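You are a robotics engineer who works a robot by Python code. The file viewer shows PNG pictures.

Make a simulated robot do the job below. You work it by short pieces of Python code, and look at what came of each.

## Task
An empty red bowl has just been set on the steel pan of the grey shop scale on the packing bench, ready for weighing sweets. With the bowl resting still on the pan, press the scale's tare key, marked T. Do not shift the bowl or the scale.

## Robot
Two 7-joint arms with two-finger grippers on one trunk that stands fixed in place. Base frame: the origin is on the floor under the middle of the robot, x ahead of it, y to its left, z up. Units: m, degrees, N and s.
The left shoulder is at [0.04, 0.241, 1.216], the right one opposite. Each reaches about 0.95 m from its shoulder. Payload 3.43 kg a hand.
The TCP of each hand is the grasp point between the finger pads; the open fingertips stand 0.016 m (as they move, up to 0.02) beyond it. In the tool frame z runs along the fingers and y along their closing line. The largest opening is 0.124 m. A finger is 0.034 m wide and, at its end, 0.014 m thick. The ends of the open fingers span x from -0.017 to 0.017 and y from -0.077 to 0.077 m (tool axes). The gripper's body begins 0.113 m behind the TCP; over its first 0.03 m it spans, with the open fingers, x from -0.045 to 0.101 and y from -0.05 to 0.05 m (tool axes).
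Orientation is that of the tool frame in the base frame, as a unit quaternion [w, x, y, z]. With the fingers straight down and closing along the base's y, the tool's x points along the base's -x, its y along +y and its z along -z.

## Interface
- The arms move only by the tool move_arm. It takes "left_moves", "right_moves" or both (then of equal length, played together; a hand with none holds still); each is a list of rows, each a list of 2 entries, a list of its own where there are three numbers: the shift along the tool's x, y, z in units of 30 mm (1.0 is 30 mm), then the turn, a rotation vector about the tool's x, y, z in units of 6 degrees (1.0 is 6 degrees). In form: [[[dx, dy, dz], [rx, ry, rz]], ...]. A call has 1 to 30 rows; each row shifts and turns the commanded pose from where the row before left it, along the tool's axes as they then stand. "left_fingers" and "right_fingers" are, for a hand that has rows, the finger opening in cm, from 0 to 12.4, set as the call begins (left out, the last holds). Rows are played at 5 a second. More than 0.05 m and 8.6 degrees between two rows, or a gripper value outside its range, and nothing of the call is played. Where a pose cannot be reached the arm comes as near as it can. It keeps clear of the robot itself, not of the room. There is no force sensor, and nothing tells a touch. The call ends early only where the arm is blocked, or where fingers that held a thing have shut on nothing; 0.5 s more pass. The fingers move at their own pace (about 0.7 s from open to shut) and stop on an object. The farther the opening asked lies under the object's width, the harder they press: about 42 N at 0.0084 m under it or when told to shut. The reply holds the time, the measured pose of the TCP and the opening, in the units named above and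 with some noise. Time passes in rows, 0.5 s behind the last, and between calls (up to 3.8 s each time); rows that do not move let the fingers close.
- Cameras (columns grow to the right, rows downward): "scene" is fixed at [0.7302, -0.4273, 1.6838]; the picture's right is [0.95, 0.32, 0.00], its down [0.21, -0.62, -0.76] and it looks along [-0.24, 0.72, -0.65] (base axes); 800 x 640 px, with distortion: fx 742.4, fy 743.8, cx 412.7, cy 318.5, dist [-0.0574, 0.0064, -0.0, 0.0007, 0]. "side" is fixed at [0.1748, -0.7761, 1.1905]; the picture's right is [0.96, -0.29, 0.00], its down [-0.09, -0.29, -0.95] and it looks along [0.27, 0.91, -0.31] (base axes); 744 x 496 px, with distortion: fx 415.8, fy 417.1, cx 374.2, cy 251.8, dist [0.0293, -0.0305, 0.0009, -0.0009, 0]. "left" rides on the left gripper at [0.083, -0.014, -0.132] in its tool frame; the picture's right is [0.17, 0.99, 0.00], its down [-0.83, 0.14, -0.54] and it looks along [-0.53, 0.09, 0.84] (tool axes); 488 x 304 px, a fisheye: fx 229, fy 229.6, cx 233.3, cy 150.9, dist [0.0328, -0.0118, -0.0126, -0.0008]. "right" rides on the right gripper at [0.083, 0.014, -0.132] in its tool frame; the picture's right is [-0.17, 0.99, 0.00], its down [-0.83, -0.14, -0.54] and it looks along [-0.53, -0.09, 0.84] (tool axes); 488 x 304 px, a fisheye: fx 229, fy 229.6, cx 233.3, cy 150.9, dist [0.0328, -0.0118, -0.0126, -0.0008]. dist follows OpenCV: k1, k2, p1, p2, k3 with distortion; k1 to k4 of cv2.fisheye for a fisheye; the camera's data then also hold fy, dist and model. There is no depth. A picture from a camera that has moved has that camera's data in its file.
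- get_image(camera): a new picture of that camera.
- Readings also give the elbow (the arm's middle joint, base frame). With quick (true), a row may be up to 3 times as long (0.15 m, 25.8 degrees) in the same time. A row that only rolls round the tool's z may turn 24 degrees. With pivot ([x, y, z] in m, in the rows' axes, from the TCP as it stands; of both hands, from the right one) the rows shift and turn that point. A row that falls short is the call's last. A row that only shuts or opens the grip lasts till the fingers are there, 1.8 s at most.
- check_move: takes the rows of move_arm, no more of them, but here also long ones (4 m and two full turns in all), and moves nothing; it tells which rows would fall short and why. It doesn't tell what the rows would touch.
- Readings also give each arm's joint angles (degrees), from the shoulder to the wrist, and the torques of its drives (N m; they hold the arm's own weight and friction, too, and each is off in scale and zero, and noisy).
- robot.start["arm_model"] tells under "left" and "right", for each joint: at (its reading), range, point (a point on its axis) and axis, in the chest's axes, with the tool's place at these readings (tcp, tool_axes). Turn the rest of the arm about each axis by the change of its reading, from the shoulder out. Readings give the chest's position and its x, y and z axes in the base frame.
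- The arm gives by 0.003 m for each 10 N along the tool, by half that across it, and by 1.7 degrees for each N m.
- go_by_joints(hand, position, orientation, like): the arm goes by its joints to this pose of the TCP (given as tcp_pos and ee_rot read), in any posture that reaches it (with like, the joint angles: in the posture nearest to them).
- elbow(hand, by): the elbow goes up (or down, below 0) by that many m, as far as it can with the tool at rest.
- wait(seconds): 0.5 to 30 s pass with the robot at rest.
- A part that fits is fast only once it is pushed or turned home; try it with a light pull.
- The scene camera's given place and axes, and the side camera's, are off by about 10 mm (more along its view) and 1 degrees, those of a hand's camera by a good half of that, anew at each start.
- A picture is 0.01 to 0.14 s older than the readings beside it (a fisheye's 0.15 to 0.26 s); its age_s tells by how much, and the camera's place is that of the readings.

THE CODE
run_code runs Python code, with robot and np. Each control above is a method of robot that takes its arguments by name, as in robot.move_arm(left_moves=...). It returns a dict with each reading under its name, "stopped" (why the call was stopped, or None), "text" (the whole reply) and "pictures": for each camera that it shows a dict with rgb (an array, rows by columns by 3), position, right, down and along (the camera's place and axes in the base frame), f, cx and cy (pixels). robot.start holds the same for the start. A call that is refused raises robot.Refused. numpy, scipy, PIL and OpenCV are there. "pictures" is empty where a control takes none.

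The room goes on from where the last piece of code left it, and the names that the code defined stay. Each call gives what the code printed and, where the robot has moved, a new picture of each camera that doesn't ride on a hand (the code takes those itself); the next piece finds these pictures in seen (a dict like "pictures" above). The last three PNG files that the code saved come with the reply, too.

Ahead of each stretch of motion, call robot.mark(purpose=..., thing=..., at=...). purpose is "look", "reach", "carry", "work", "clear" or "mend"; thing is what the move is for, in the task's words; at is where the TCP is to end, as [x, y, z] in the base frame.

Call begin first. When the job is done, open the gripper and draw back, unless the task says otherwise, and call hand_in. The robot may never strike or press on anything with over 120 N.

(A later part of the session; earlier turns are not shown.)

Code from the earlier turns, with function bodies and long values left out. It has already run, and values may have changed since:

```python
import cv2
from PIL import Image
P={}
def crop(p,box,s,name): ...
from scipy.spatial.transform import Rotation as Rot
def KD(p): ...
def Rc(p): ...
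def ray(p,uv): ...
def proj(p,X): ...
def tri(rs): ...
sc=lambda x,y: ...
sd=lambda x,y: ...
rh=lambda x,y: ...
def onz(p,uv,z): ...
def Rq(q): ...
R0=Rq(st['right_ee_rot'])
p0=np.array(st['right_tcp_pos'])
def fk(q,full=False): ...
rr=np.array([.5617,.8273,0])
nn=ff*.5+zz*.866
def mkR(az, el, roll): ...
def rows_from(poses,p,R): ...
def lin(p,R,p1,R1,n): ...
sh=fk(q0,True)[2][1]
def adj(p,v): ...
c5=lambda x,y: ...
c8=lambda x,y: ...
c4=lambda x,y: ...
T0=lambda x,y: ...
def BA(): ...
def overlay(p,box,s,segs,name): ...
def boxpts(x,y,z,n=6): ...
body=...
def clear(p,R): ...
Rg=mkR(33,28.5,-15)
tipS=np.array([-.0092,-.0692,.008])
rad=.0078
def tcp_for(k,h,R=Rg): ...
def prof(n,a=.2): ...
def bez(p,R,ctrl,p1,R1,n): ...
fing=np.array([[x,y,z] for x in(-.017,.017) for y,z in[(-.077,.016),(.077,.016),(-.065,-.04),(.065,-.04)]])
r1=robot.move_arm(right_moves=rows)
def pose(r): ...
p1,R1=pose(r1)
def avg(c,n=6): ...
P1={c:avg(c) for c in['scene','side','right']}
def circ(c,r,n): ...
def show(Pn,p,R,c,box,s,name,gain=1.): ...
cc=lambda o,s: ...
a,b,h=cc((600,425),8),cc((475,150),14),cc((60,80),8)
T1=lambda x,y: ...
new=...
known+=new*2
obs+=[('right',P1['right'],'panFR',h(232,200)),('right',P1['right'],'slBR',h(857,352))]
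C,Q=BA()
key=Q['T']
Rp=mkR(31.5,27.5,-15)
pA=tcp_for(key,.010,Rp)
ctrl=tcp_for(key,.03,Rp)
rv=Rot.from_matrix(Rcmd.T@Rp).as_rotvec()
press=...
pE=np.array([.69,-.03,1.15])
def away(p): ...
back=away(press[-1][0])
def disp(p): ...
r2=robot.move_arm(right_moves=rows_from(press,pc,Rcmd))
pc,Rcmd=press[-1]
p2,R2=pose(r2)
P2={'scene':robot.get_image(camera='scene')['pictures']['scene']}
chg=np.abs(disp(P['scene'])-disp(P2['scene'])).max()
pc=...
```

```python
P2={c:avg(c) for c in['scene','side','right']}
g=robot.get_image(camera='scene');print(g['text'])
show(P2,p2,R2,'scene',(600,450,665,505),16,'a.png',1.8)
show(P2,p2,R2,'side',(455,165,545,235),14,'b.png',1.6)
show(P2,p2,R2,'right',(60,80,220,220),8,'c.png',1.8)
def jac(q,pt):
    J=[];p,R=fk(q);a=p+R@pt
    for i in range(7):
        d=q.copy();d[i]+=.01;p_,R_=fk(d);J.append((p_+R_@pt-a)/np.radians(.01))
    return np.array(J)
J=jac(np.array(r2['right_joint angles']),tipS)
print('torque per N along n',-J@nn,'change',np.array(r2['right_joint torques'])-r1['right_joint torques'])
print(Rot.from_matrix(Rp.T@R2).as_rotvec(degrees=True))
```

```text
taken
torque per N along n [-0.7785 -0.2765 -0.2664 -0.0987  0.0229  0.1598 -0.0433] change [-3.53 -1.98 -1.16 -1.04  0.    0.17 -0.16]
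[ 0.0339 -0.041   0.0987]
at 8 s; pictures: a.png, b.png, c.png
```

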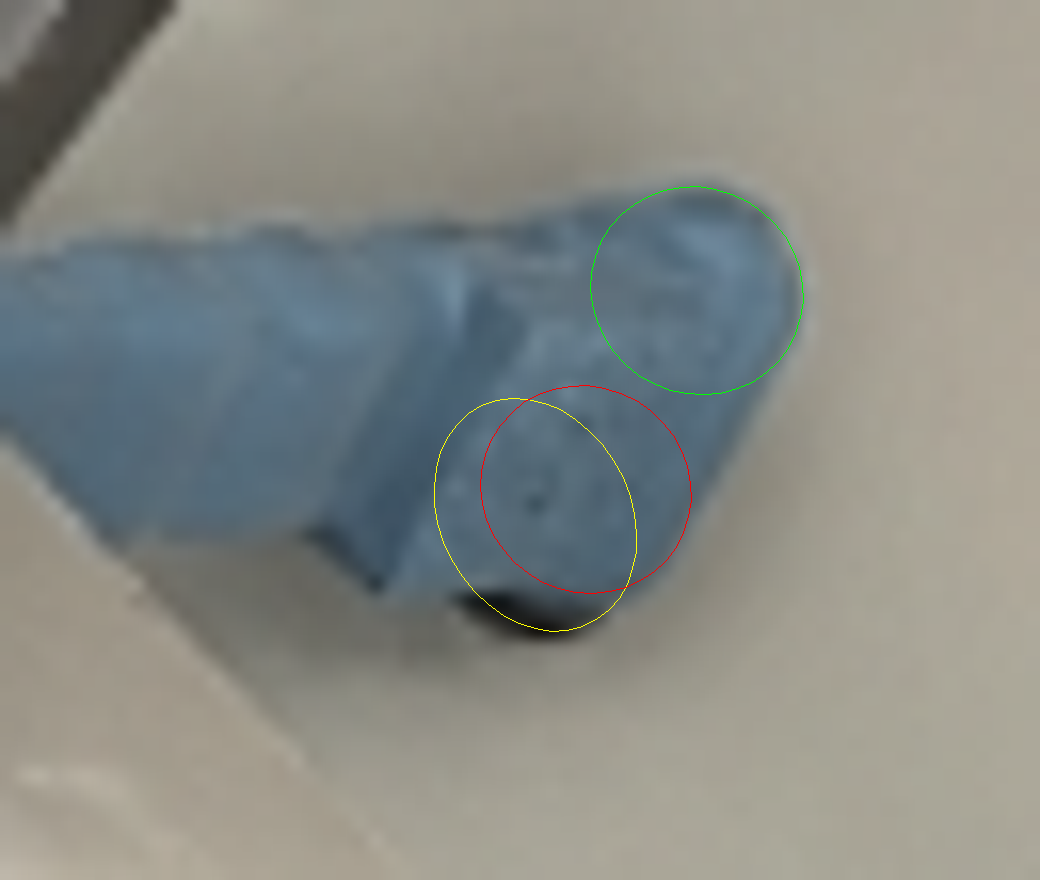

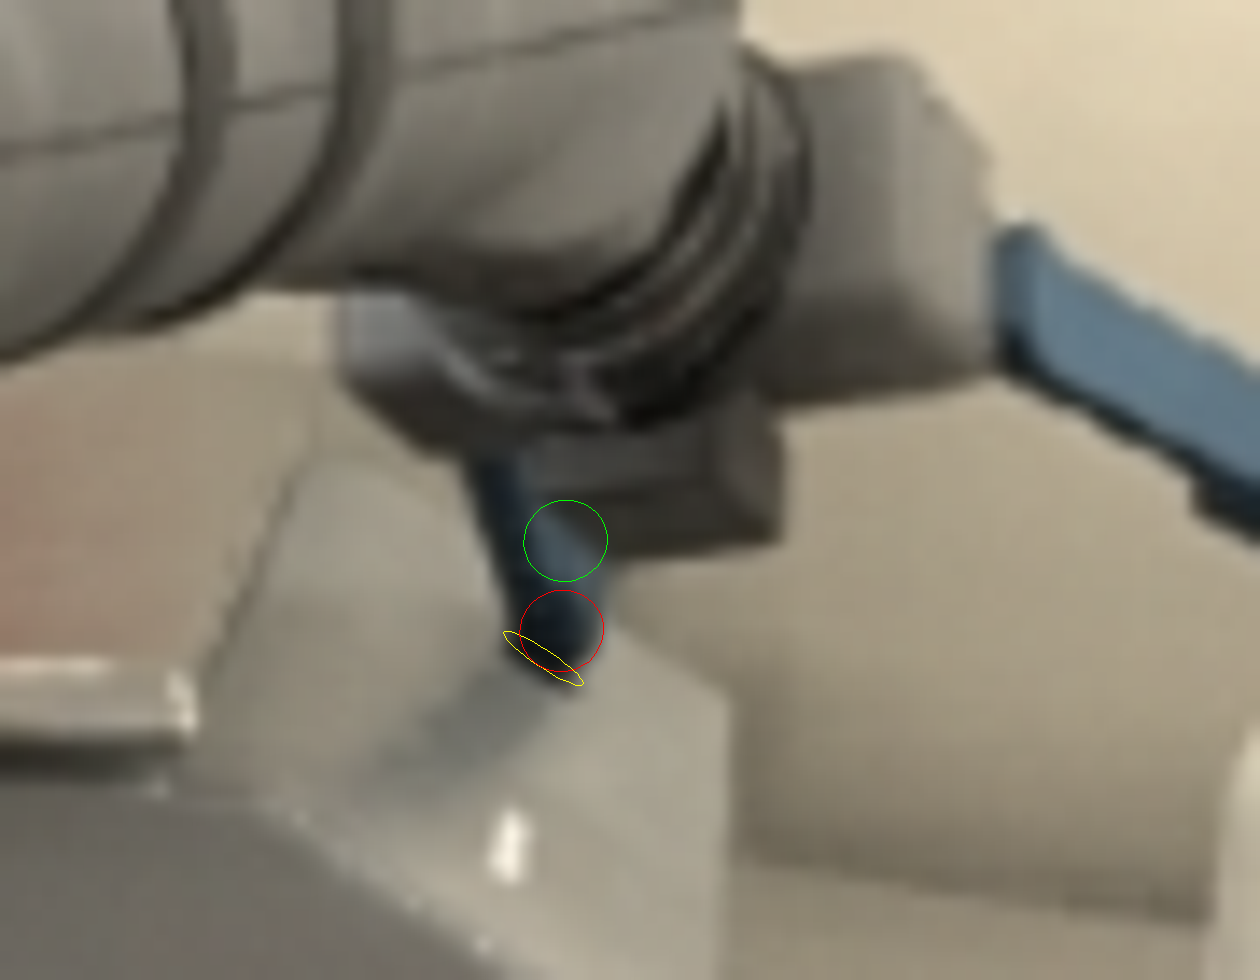

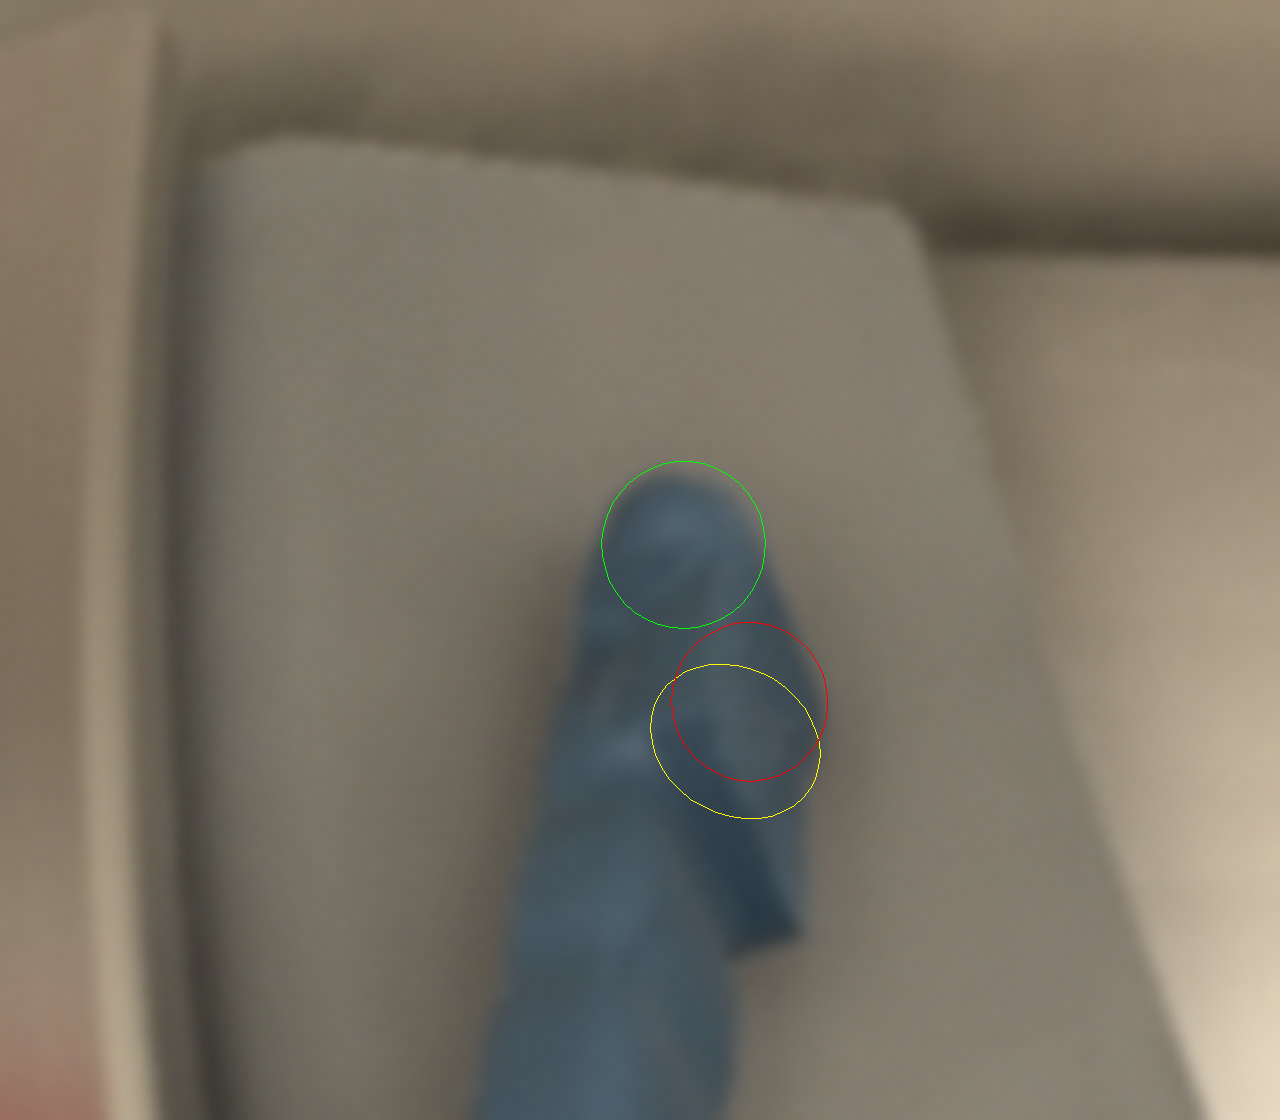

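```python
more=[(tcp_for(key,hh,Rp),Rp) for hh in(-.0055,-.0065)]
robot.mark(purpose='work',thing="the scale's tare key, marked T",at=more[-1][0].tolist())
r3=robot.move_arm(right_moves=rows_from(more,pc,Rcmd));pc,Rcmd=more[-1]
p3,R3=pose(r3)
P3={'scene':robot.get_image(camera='scene')['pictures']['scene']}
chg=np.abs(disp(P['scene'])-disp(P3['scene'])).max()
if chg>100 and not r3['stopped']:
    robot.mark(purpose='clear',thing="the scale's tare key, marked T",at=pE.tolist())
    r4=robot.move_arm(right_moves=rows_from(away(pc),pc,Rcmd));pc=pE.copy();print('drew back',r4['stopped'],r4['right_tcp_pos'],r4['right_elbow'])
print(r3['text']);print('display change',chg,'tip height',(p3+R3@tipS-key)@nn-rad,'err',p3-more[-1][0])
crop(P3['scene'],(340,110,800,640),2,'a.png')
```

```text
t: 9.0
left_tcp_pos: [0.0618, 0.2541, 0.2883]
left_ee_rot: [0.06, 0.161, 0.985, 0.01]
left_width: 0.1238
left_joint angles: [-17.2, 4.6, -11.5, 35.5, 0.0, -12.6, 0.0]
left_joint torques: [-2.25, 1.18, -0.23, 1.88, 0.02, 0.05, 0.05]
left_elbow: [-0.0373, 0.2633, 0.857]
right_tcp_pos: [0.8492, 0.1387, 0.9774]
right_ee_rot: [-0.076, 0.786, 0.335, 0.513]
right_width: 0.1234
right_joint angles: [70.8, -10.1, -60.2, 30.8, -144.5, 31.3, -12.6]
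right_joint torques: [20.65, -5.58, 2.77, 5.4, 0.09, 0.15, -0.16]
right_elbow: [0.3797, -0.148, 1.1135]
right joints allow a turn about the tool's z of: [200.0, -200.0]
chest position: [0.0003, -0.0004, 1.2158]
chest axes: [[1.0, -0.0001, 0.0001], [0.0001, 1.0, 0.0001], [-0.0001, -0.0001, 1.0]]
display change 4.0 tip height -0.002414394911490335 err [ 0.0006 -0.001   0.0038]
at 9 s; pictures: scene, side, a.png
```

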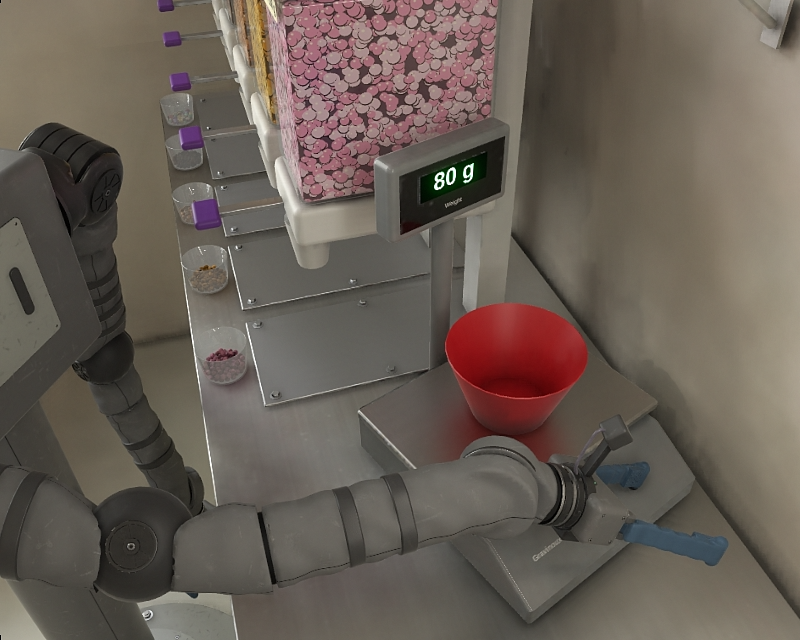

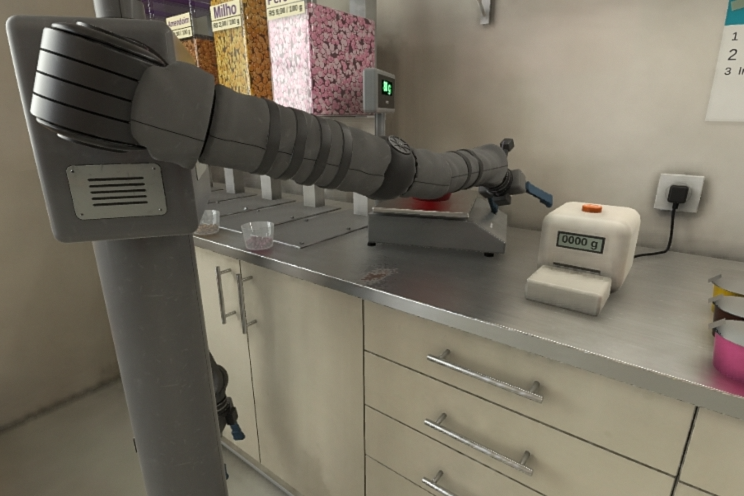

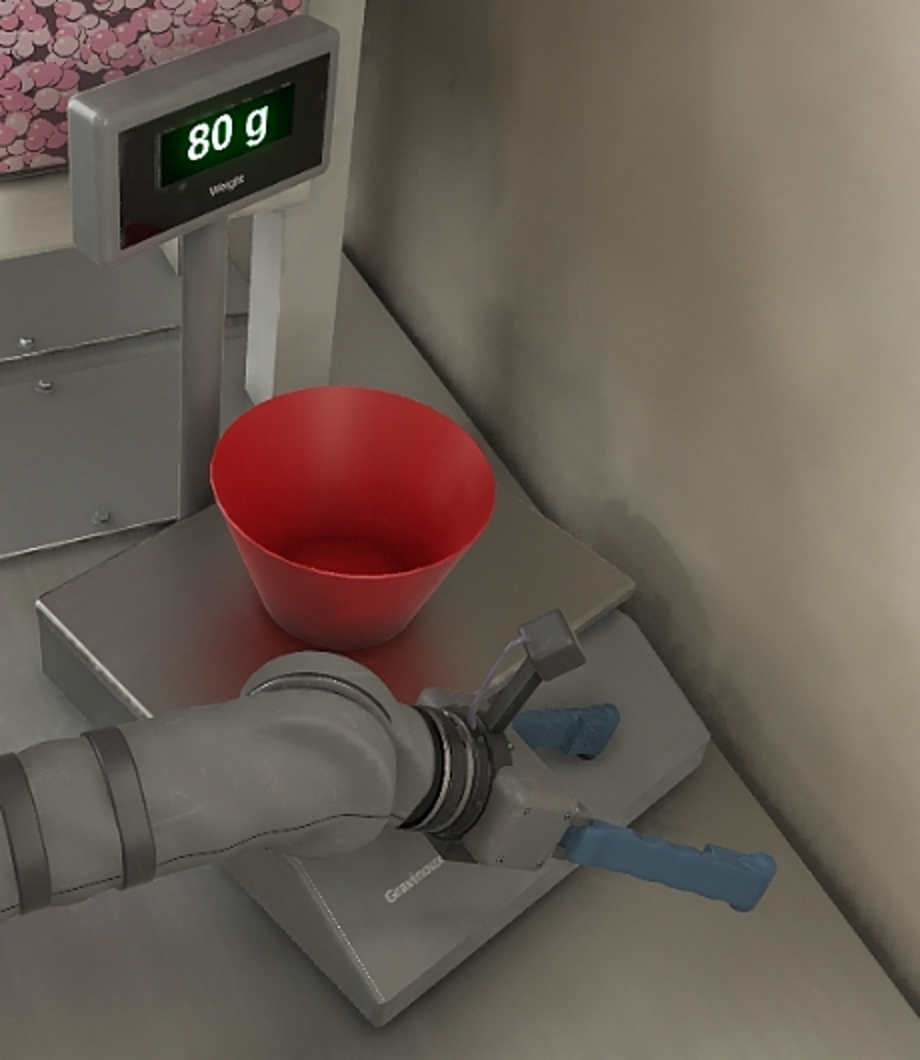

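```python
P3={c:avg(c) for c in['scene','side','right']}
def strip(ps,box,s,name,g):
    ims=[cv2.resize(np.clip(np.asarray(p['rgb'],float)[box[1]:box[3],box[0]:box[2]]*g,0,255).astype(np.uint8),None,fx=s,fy=s,interpolation=cv2.INTER_CUBIC) for p in ps]
    Image.fromarray(np.hstack(ims)).save(name)
strip([P['scene'],P2['scene'],P3['scene']],(615,458,655,498),12,'a.png',2)
strip([P1['side'],P2['side'],P3['side']],(482,198,506,222),20,'b.png',1.8)
strip([P1['right'],P2['right'],P3['right']],(115,130,175,205),8,'c.png',2)
dn=np.cross(rr,nn)
for p,R in[(p2,R2),(p3,R3)]:print(np.stack([dn,rr,nn])@(p+R@tipS-key),Rot.from_matrix(Rp.T@R).as_rotvec(degrees=True))
print(np.abs(disp(P['scene'])-disp(P3['scene'])).max())
```

```text
[-0.0002  0.0008  0.0062] [ 0.0339 -0.041   0.0987]
[-0.0012 -0.0003  0.0054] [0.0063 0.0147 0.3377]
4.0
at 9 s; pictures: a.png, b.png, c.png
```

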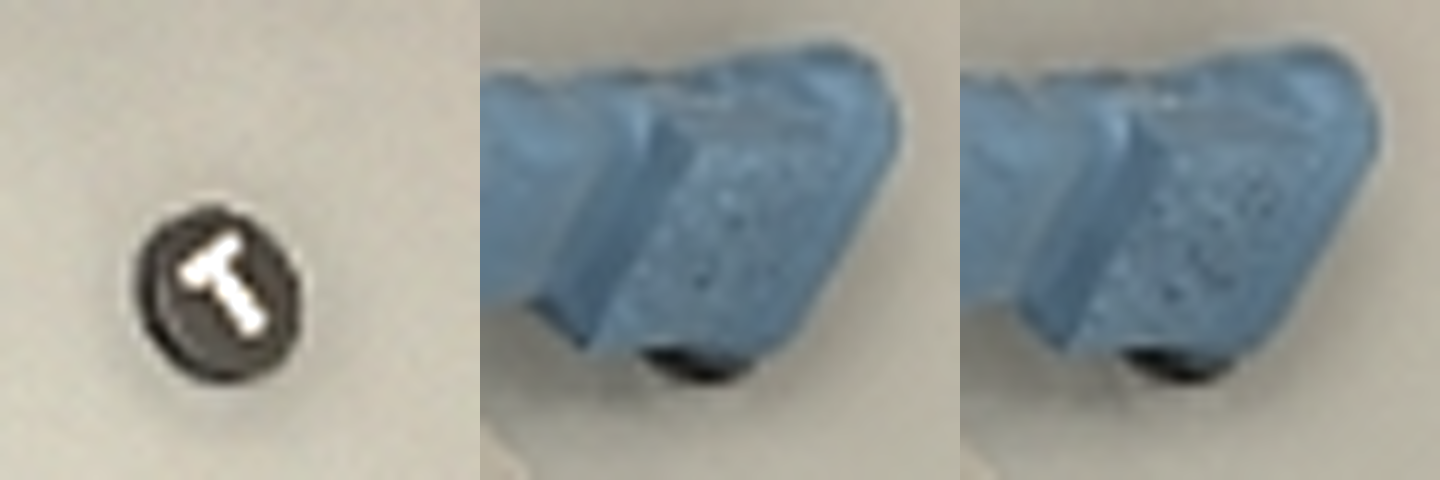

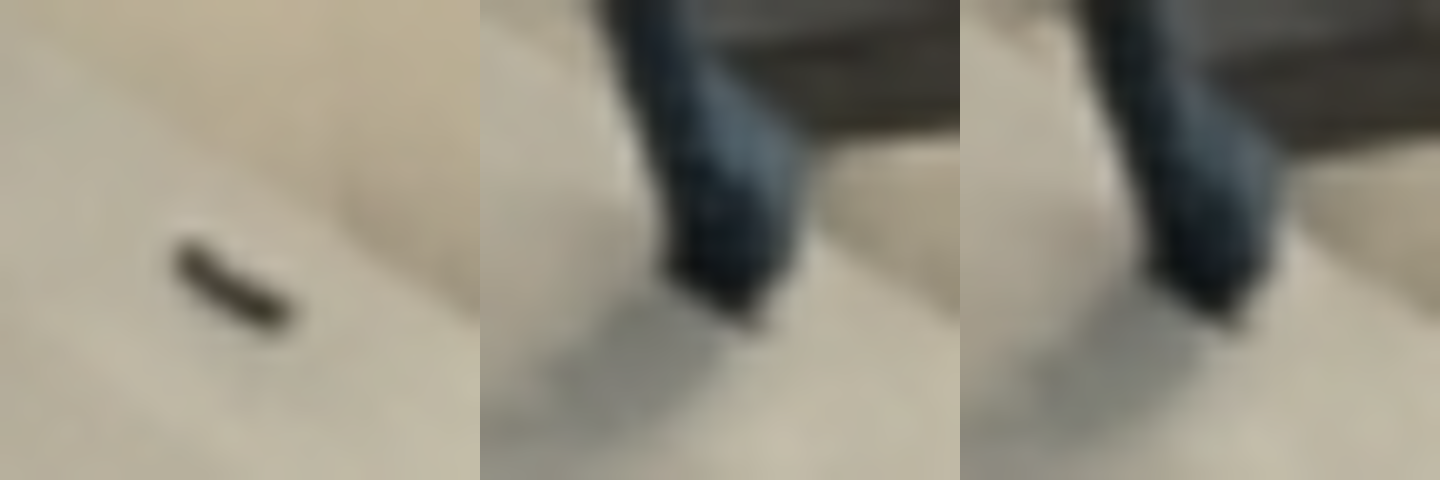

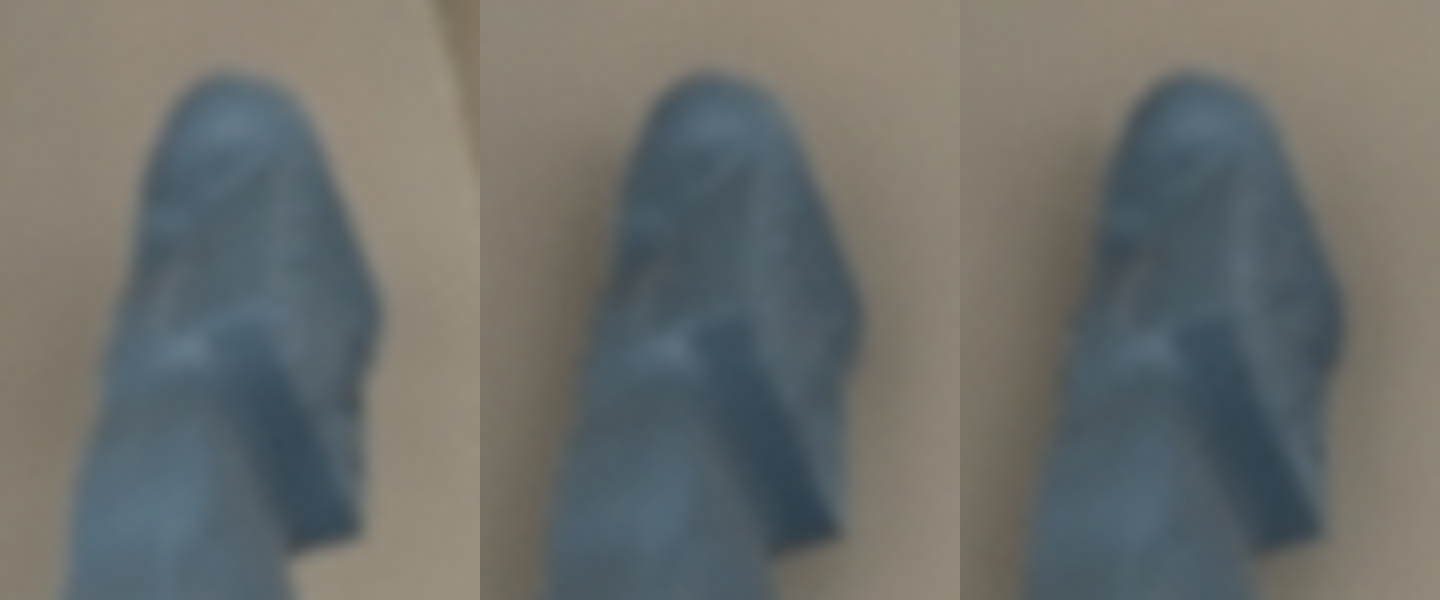

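```python
rel=[(tcp_for(key,hh,Rp)-Rp[:,2]*b_,Rp) for hh,b_ in((0,0),(.011,.001),(.022,.005))]
robot.mark(purpose='clear',thing="the scale's tare key, marked T",at=rel[-1][0].tolist())
r4=robot.move_arm(right_moves=rows_from(rel,pc,Rcmd));pc,Rcmd=rel[-1]
P4={'scene':robot.get_image(camera='scene')['pictures']['scene']}
chg=np.abs(disp(P['scene'])-disp(P4['scene'])).max()
def away2(p):
    c1=p+nn*.05-Rp[:,2]*.02;c2=pE+np.array([.08,.06,-.02])
    return [((1-s)**3*p+3*s*(1-s)**2*c1+3*s*s*(1-s)*c2+s**3*pE,Rp) for s in prof(12,.25)]
if chg>100 and not r4['stopped']:
    robot.mark(purpose='clear',thing="the scale's tare key, marked T",at=pE.tolist())
    r5=robot.move_arm(right_moves=rows_from(away2(pc),pc,Rcmd));pc=pE.copy();print('drew back',r5['stopped'],r5['right_tcp_pos'],r5['right_elbow'])
print(r4['text']);print('display change',chg)
crop(P4['scene'],(340,110,800,640),2,'a.png')
```

```text
t: 10.1
left_tcp_pos: [0.0618, 0.2541, 0.2883]
left_ee_rot: [0.06, 0.161, 0.985, 0.01]
left_width: 0.1238
left_joint angles: [-17.2, 4.6, -11.5, 35.5, 0.0, -12.6, 0.0]
left_joint torques: [-2.06, 1.5, -0.17, 1.9, 0.02, 0.03, 0.04]
left_elbow: [-0.0373, 0.2633, 0.857]
right_tcp_pos: [0.8548, 0.1297, 1.0012]
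right_ee_rot: [-0.075, 0.786, 0.338, 0.512]
right_width: 0.1242
right_joint angles: [72.7, -8.4, -60.5, 32.9, -143.1, 34.4, -14.3]
right_joint torques: [26.36, -2.85, 4.52, 5.66, -0.15, -0.83, 0.16]
right_elbow: [0.385, -0.1587, 1.1251]
right joints allow a turn about the tool's z of: [200.0, -180.0]
chest position: [0.0004, -0.0003, 1.2158]
chest axes: [[1.0, 0.0, 0.0], [0.0, 1.0, 0.0], [0.0, 0.0, 1.0]]
display change 5.0
at 10 s; pictures: scene, side, a.png
```

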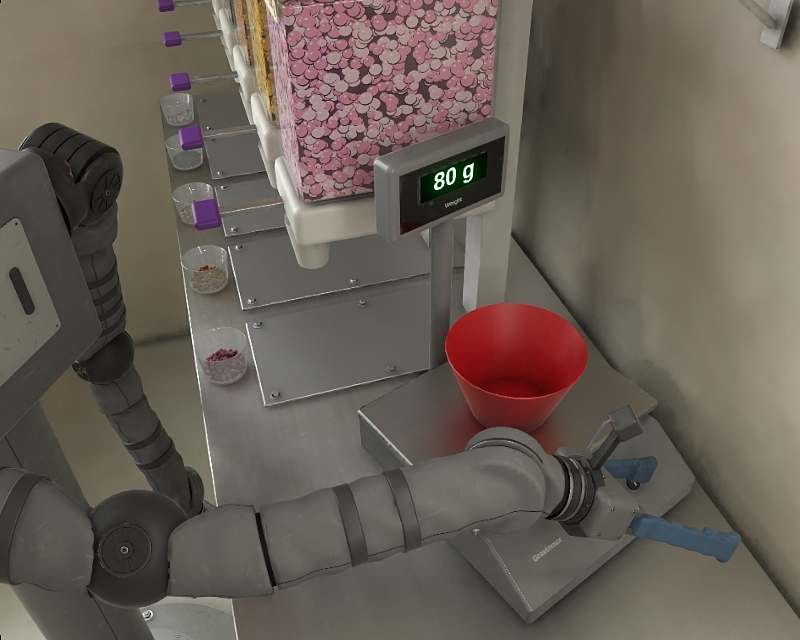

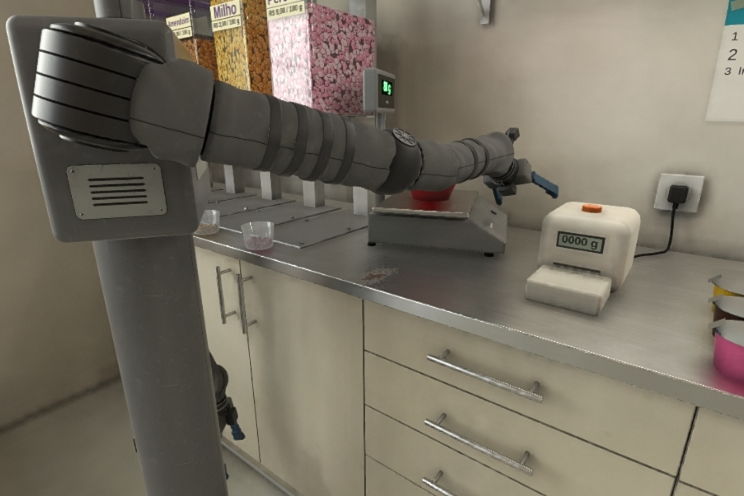

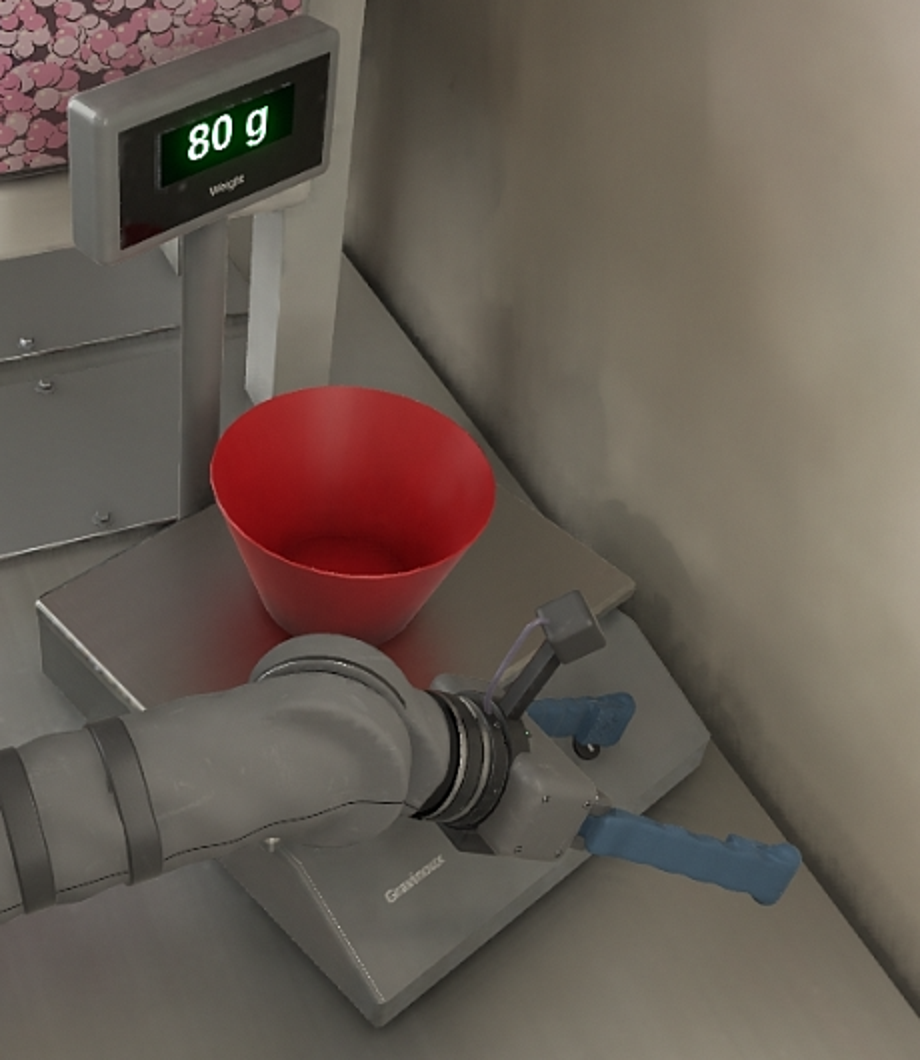

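```python
r5=robot.wait(seconds=1.5);print(r5['right_joint torques'],r5['right_tcp_pos'])
P4={c:avg(c,10) for c in['scene','side','right']}
print(np.abs(disp(P['scene'])-disp(P4['scene'])).max())
strip([P1['scene'],P3['scene'],P4['scene']],(385,120,515,245),4,'a.png',1.8)
strip([P1['side'],P3['side'],P4['side']],(482,195,508,222),20,'b.png',1.8)
strip([P['scene'],P3['scene'],P4['scene']],(615,458,655,498),12,'c.png',2)
for r in(r2,r3):
    d=np.array(r['right_joint torques'])-r5['right_joint torques'];J=jac(np.array(r['right_joint angles']),tipS)
    w=np.array([1,1,2,2,5,5,5.]);F=np.linalg.lstsq(-J*w[:,None],d*w,rcond=None)[0];print(d,np.stack([dn,rr,nn])@F,d+J@F)
```

```text
[26.61, -3.67, 4.76, 5.77, -0.13, -0.91, 0.12] [0.855, 0.1294, 1.0014]
255.0
[-2.9  -1.6  -0.95 -0.87  0.19  0.36 -0.19] [-1.85   -3.701   4.2104] [ 0.1864 -0.1923  0.1058 -0.3692  0.1688 -0.0303 -0.0769]
[-5.96 -1.91 -1.99 -0.37  0.22  1.06 -0.28] [ 0.0633 -0.6878  7.3086] [-0.3871  0.4552 -0.0484  0.1751  0.0114 -0.0382  0.0118]
at 12 s; pictures: scene, side, a.png, b.png, c.png
```

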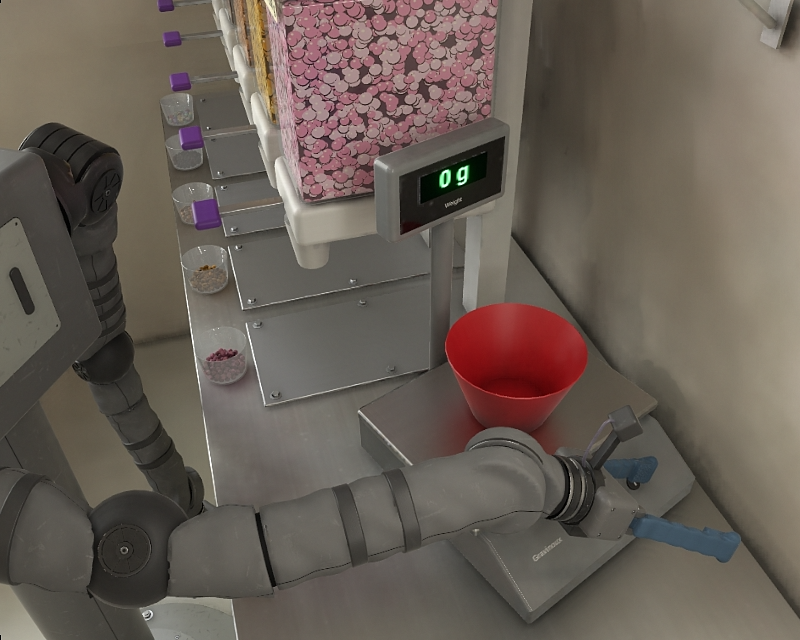

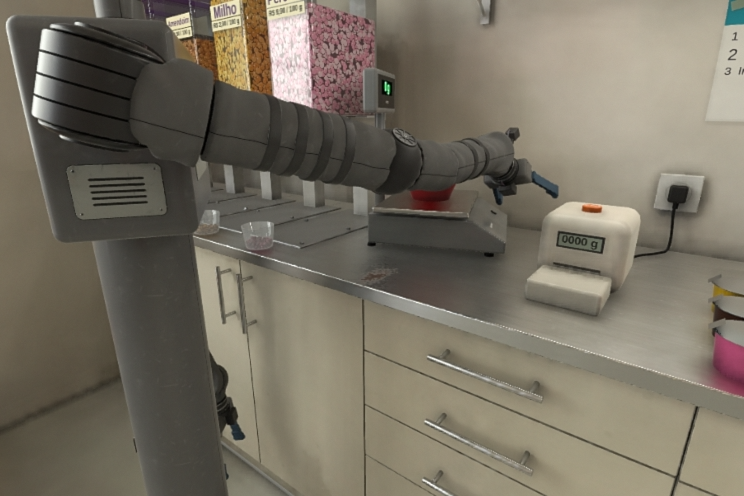

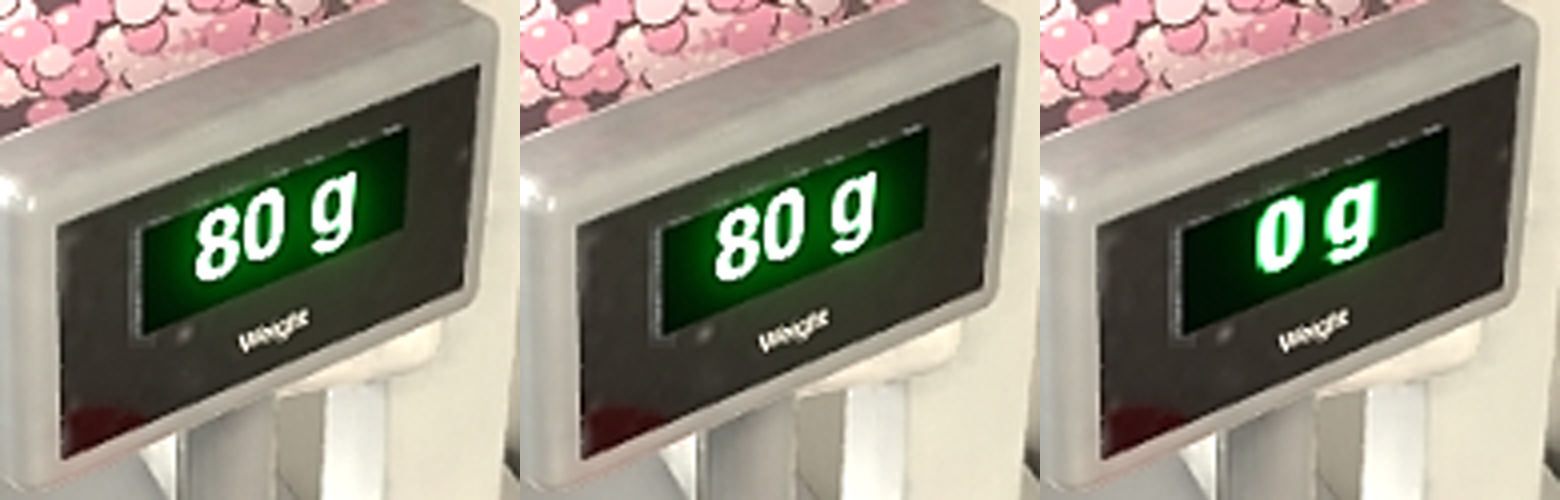

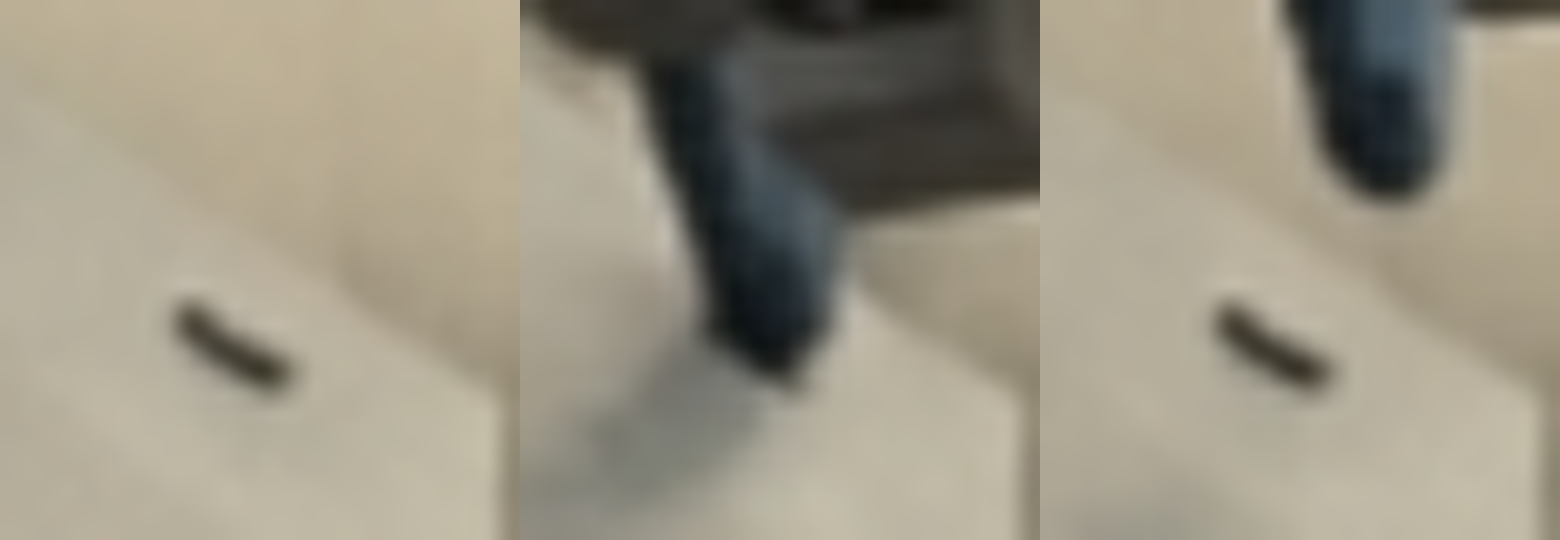

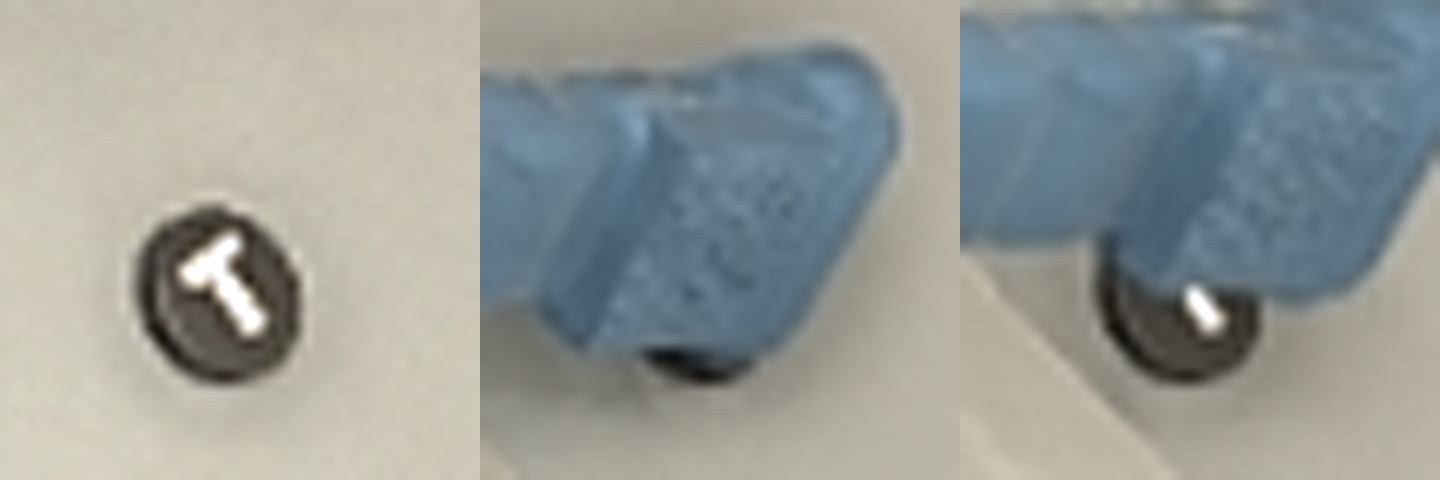

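```python
rows=rows_from(away2(pc),pc,Rcmd);ck=robot.check_move(right_moves=rows)['text'];print(ck)
if 'every row' in ck:
    robot.mark(purpose='clear',thing="the scale's tare key, marked T",at=pE.tolist())
    r6=robot.move_arm(right_moves=rows);pc=pE.copy();print(r6['text'])
P6=robot.get_image(camera='scene')['pictures']['scene']
strip([P['scene'],P6],(340,110,720,640),2,'a.png',1.2)
A,B=np.asarray(P['scene']['rgb']).astype(np.uint8),np.asarray(P6['rgb']).astype(np.uint8)
for n,(x0,y0,x1,y1) in dict(bowl=(440,298,594,390),key=(620,470,646,496),logo=(528,532,568,566)).items():
    m=cv2.matchTemplate(B[y0-6:y1+6,x0-6:x1+6],A[y0:y1,x0:x1],cv2.TM_CCOEFF_NORMED);print(n,np.array(cv2.minMaxLoc(m)[3])-6,m.max())
```

```text
every row is in reach
t: 14.4
left_tcp_pos: [0.0617, 0.2542, 0.2883]
left_ee_rot: [0.06, 0.161, 0.985, 0.01]
left_width: 0.1238
left_joint angles: [-17.2, 4.6, -11.5, 35.5, 0.0, -12.6, 0.0]
left_joint torques: [-2.13, 0.76, -0.12, 1.99, -0.04, -0.02, 0.06]
left_elbow: [-0.0373, 0.2633, 0.857]
right_tcp_pos: [0.6911, -0.0302, 1.15]
right_ee_rot: [-0.074, 0.786, 0.338, 0.513]
right_width: 0.1242
right_joint angles: [74.3, 32.8, -61.6, 104.6, -154.3, 70.9, 3.5]
right_joint torques: [22.06, -0.17, 10.67, 2.4, -0.44, -0.74, 0.03]
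right_elbow: [0.3572, -0.4186, 1.1424]
right joints allow a turn about the tool's z of: [180.0, -270.0]
chest position: [0.0004, -0.0003, 1.2158]
chest axes: [[1.0, 0.0, 0.0], [0.0, 1.0, 0.0], [0.0, 0.0, 1.0]]
bowl [0 0] 0.9983446
key [0 0] 0.9989791
logo [6 4] -0.031333253
at 14 s; pictures: scene, side, a.png
```

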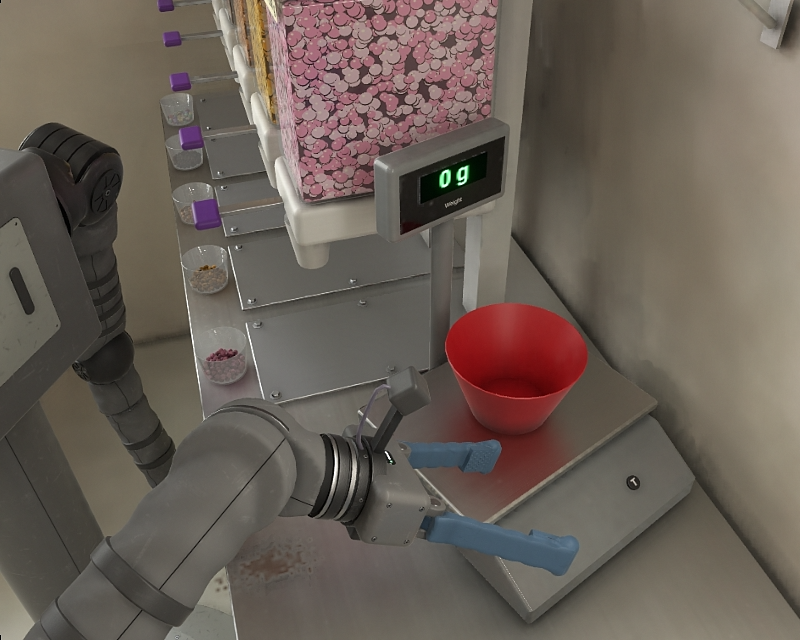

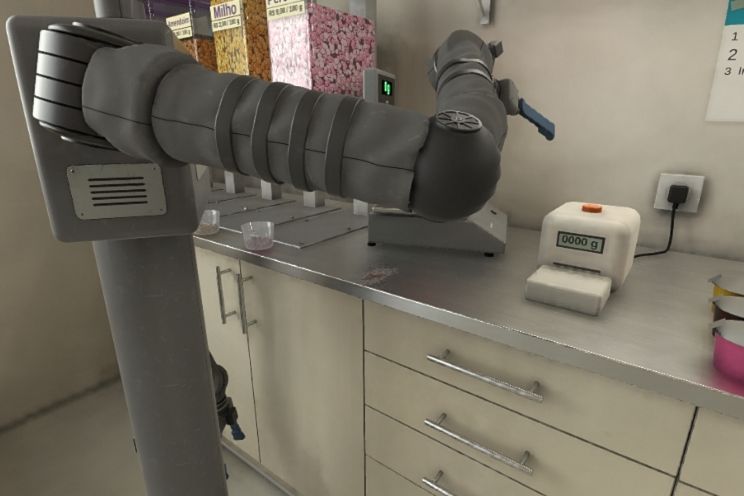

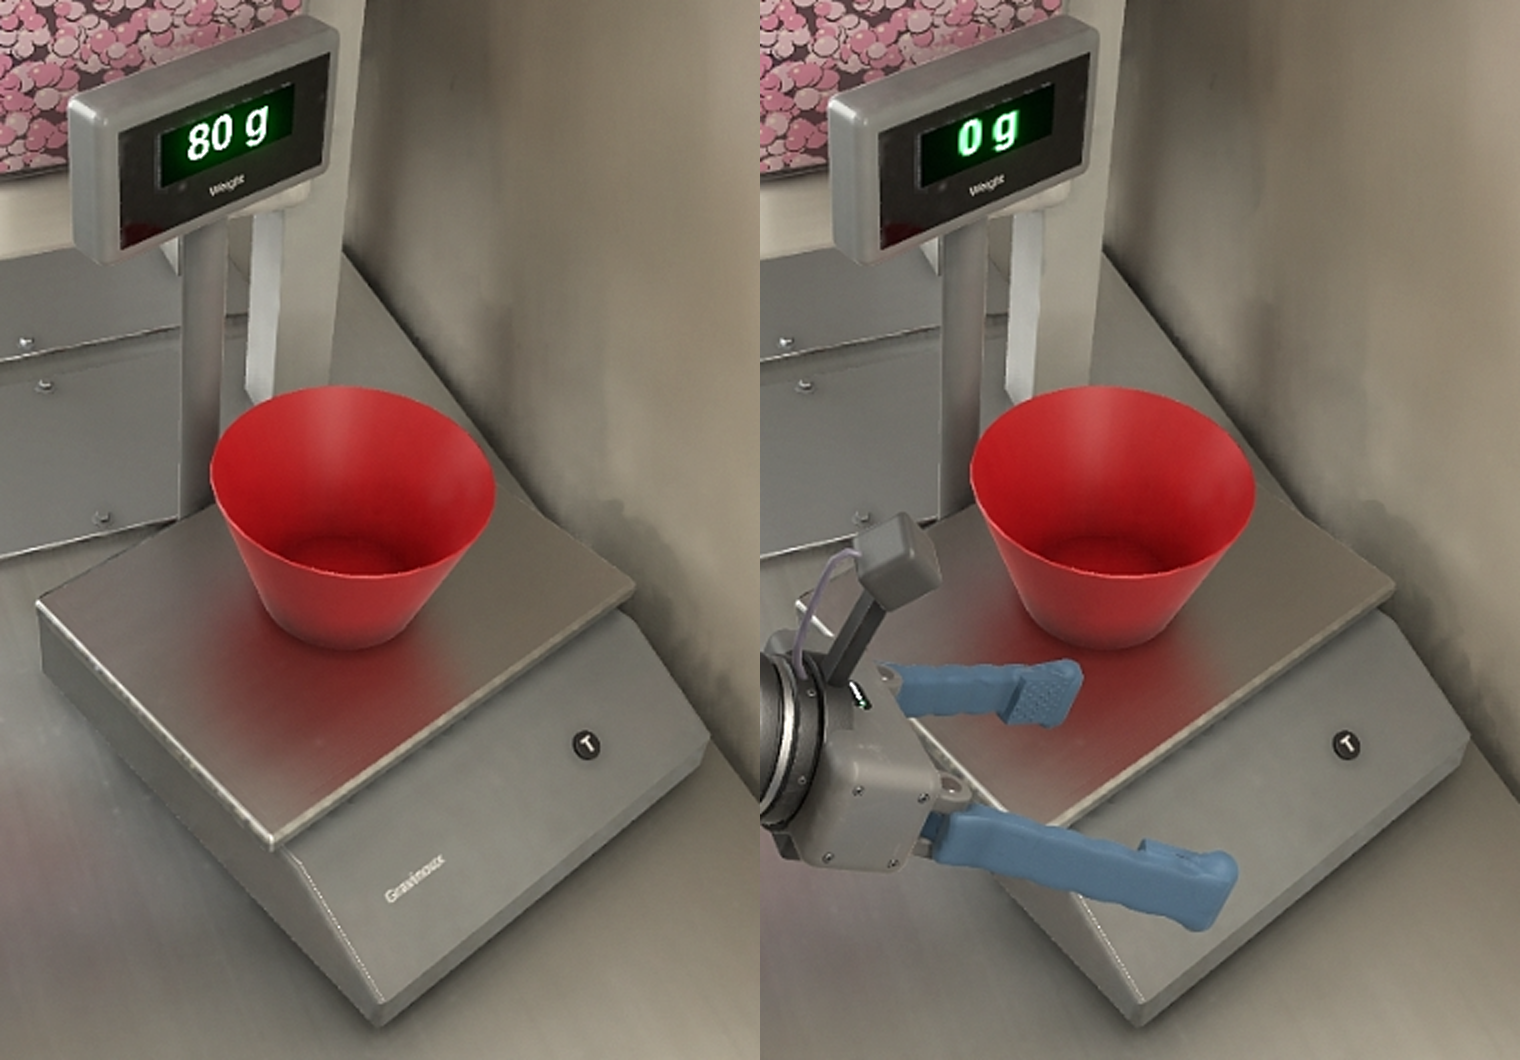

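Request:
hand_in()

```text
Handed in.
```

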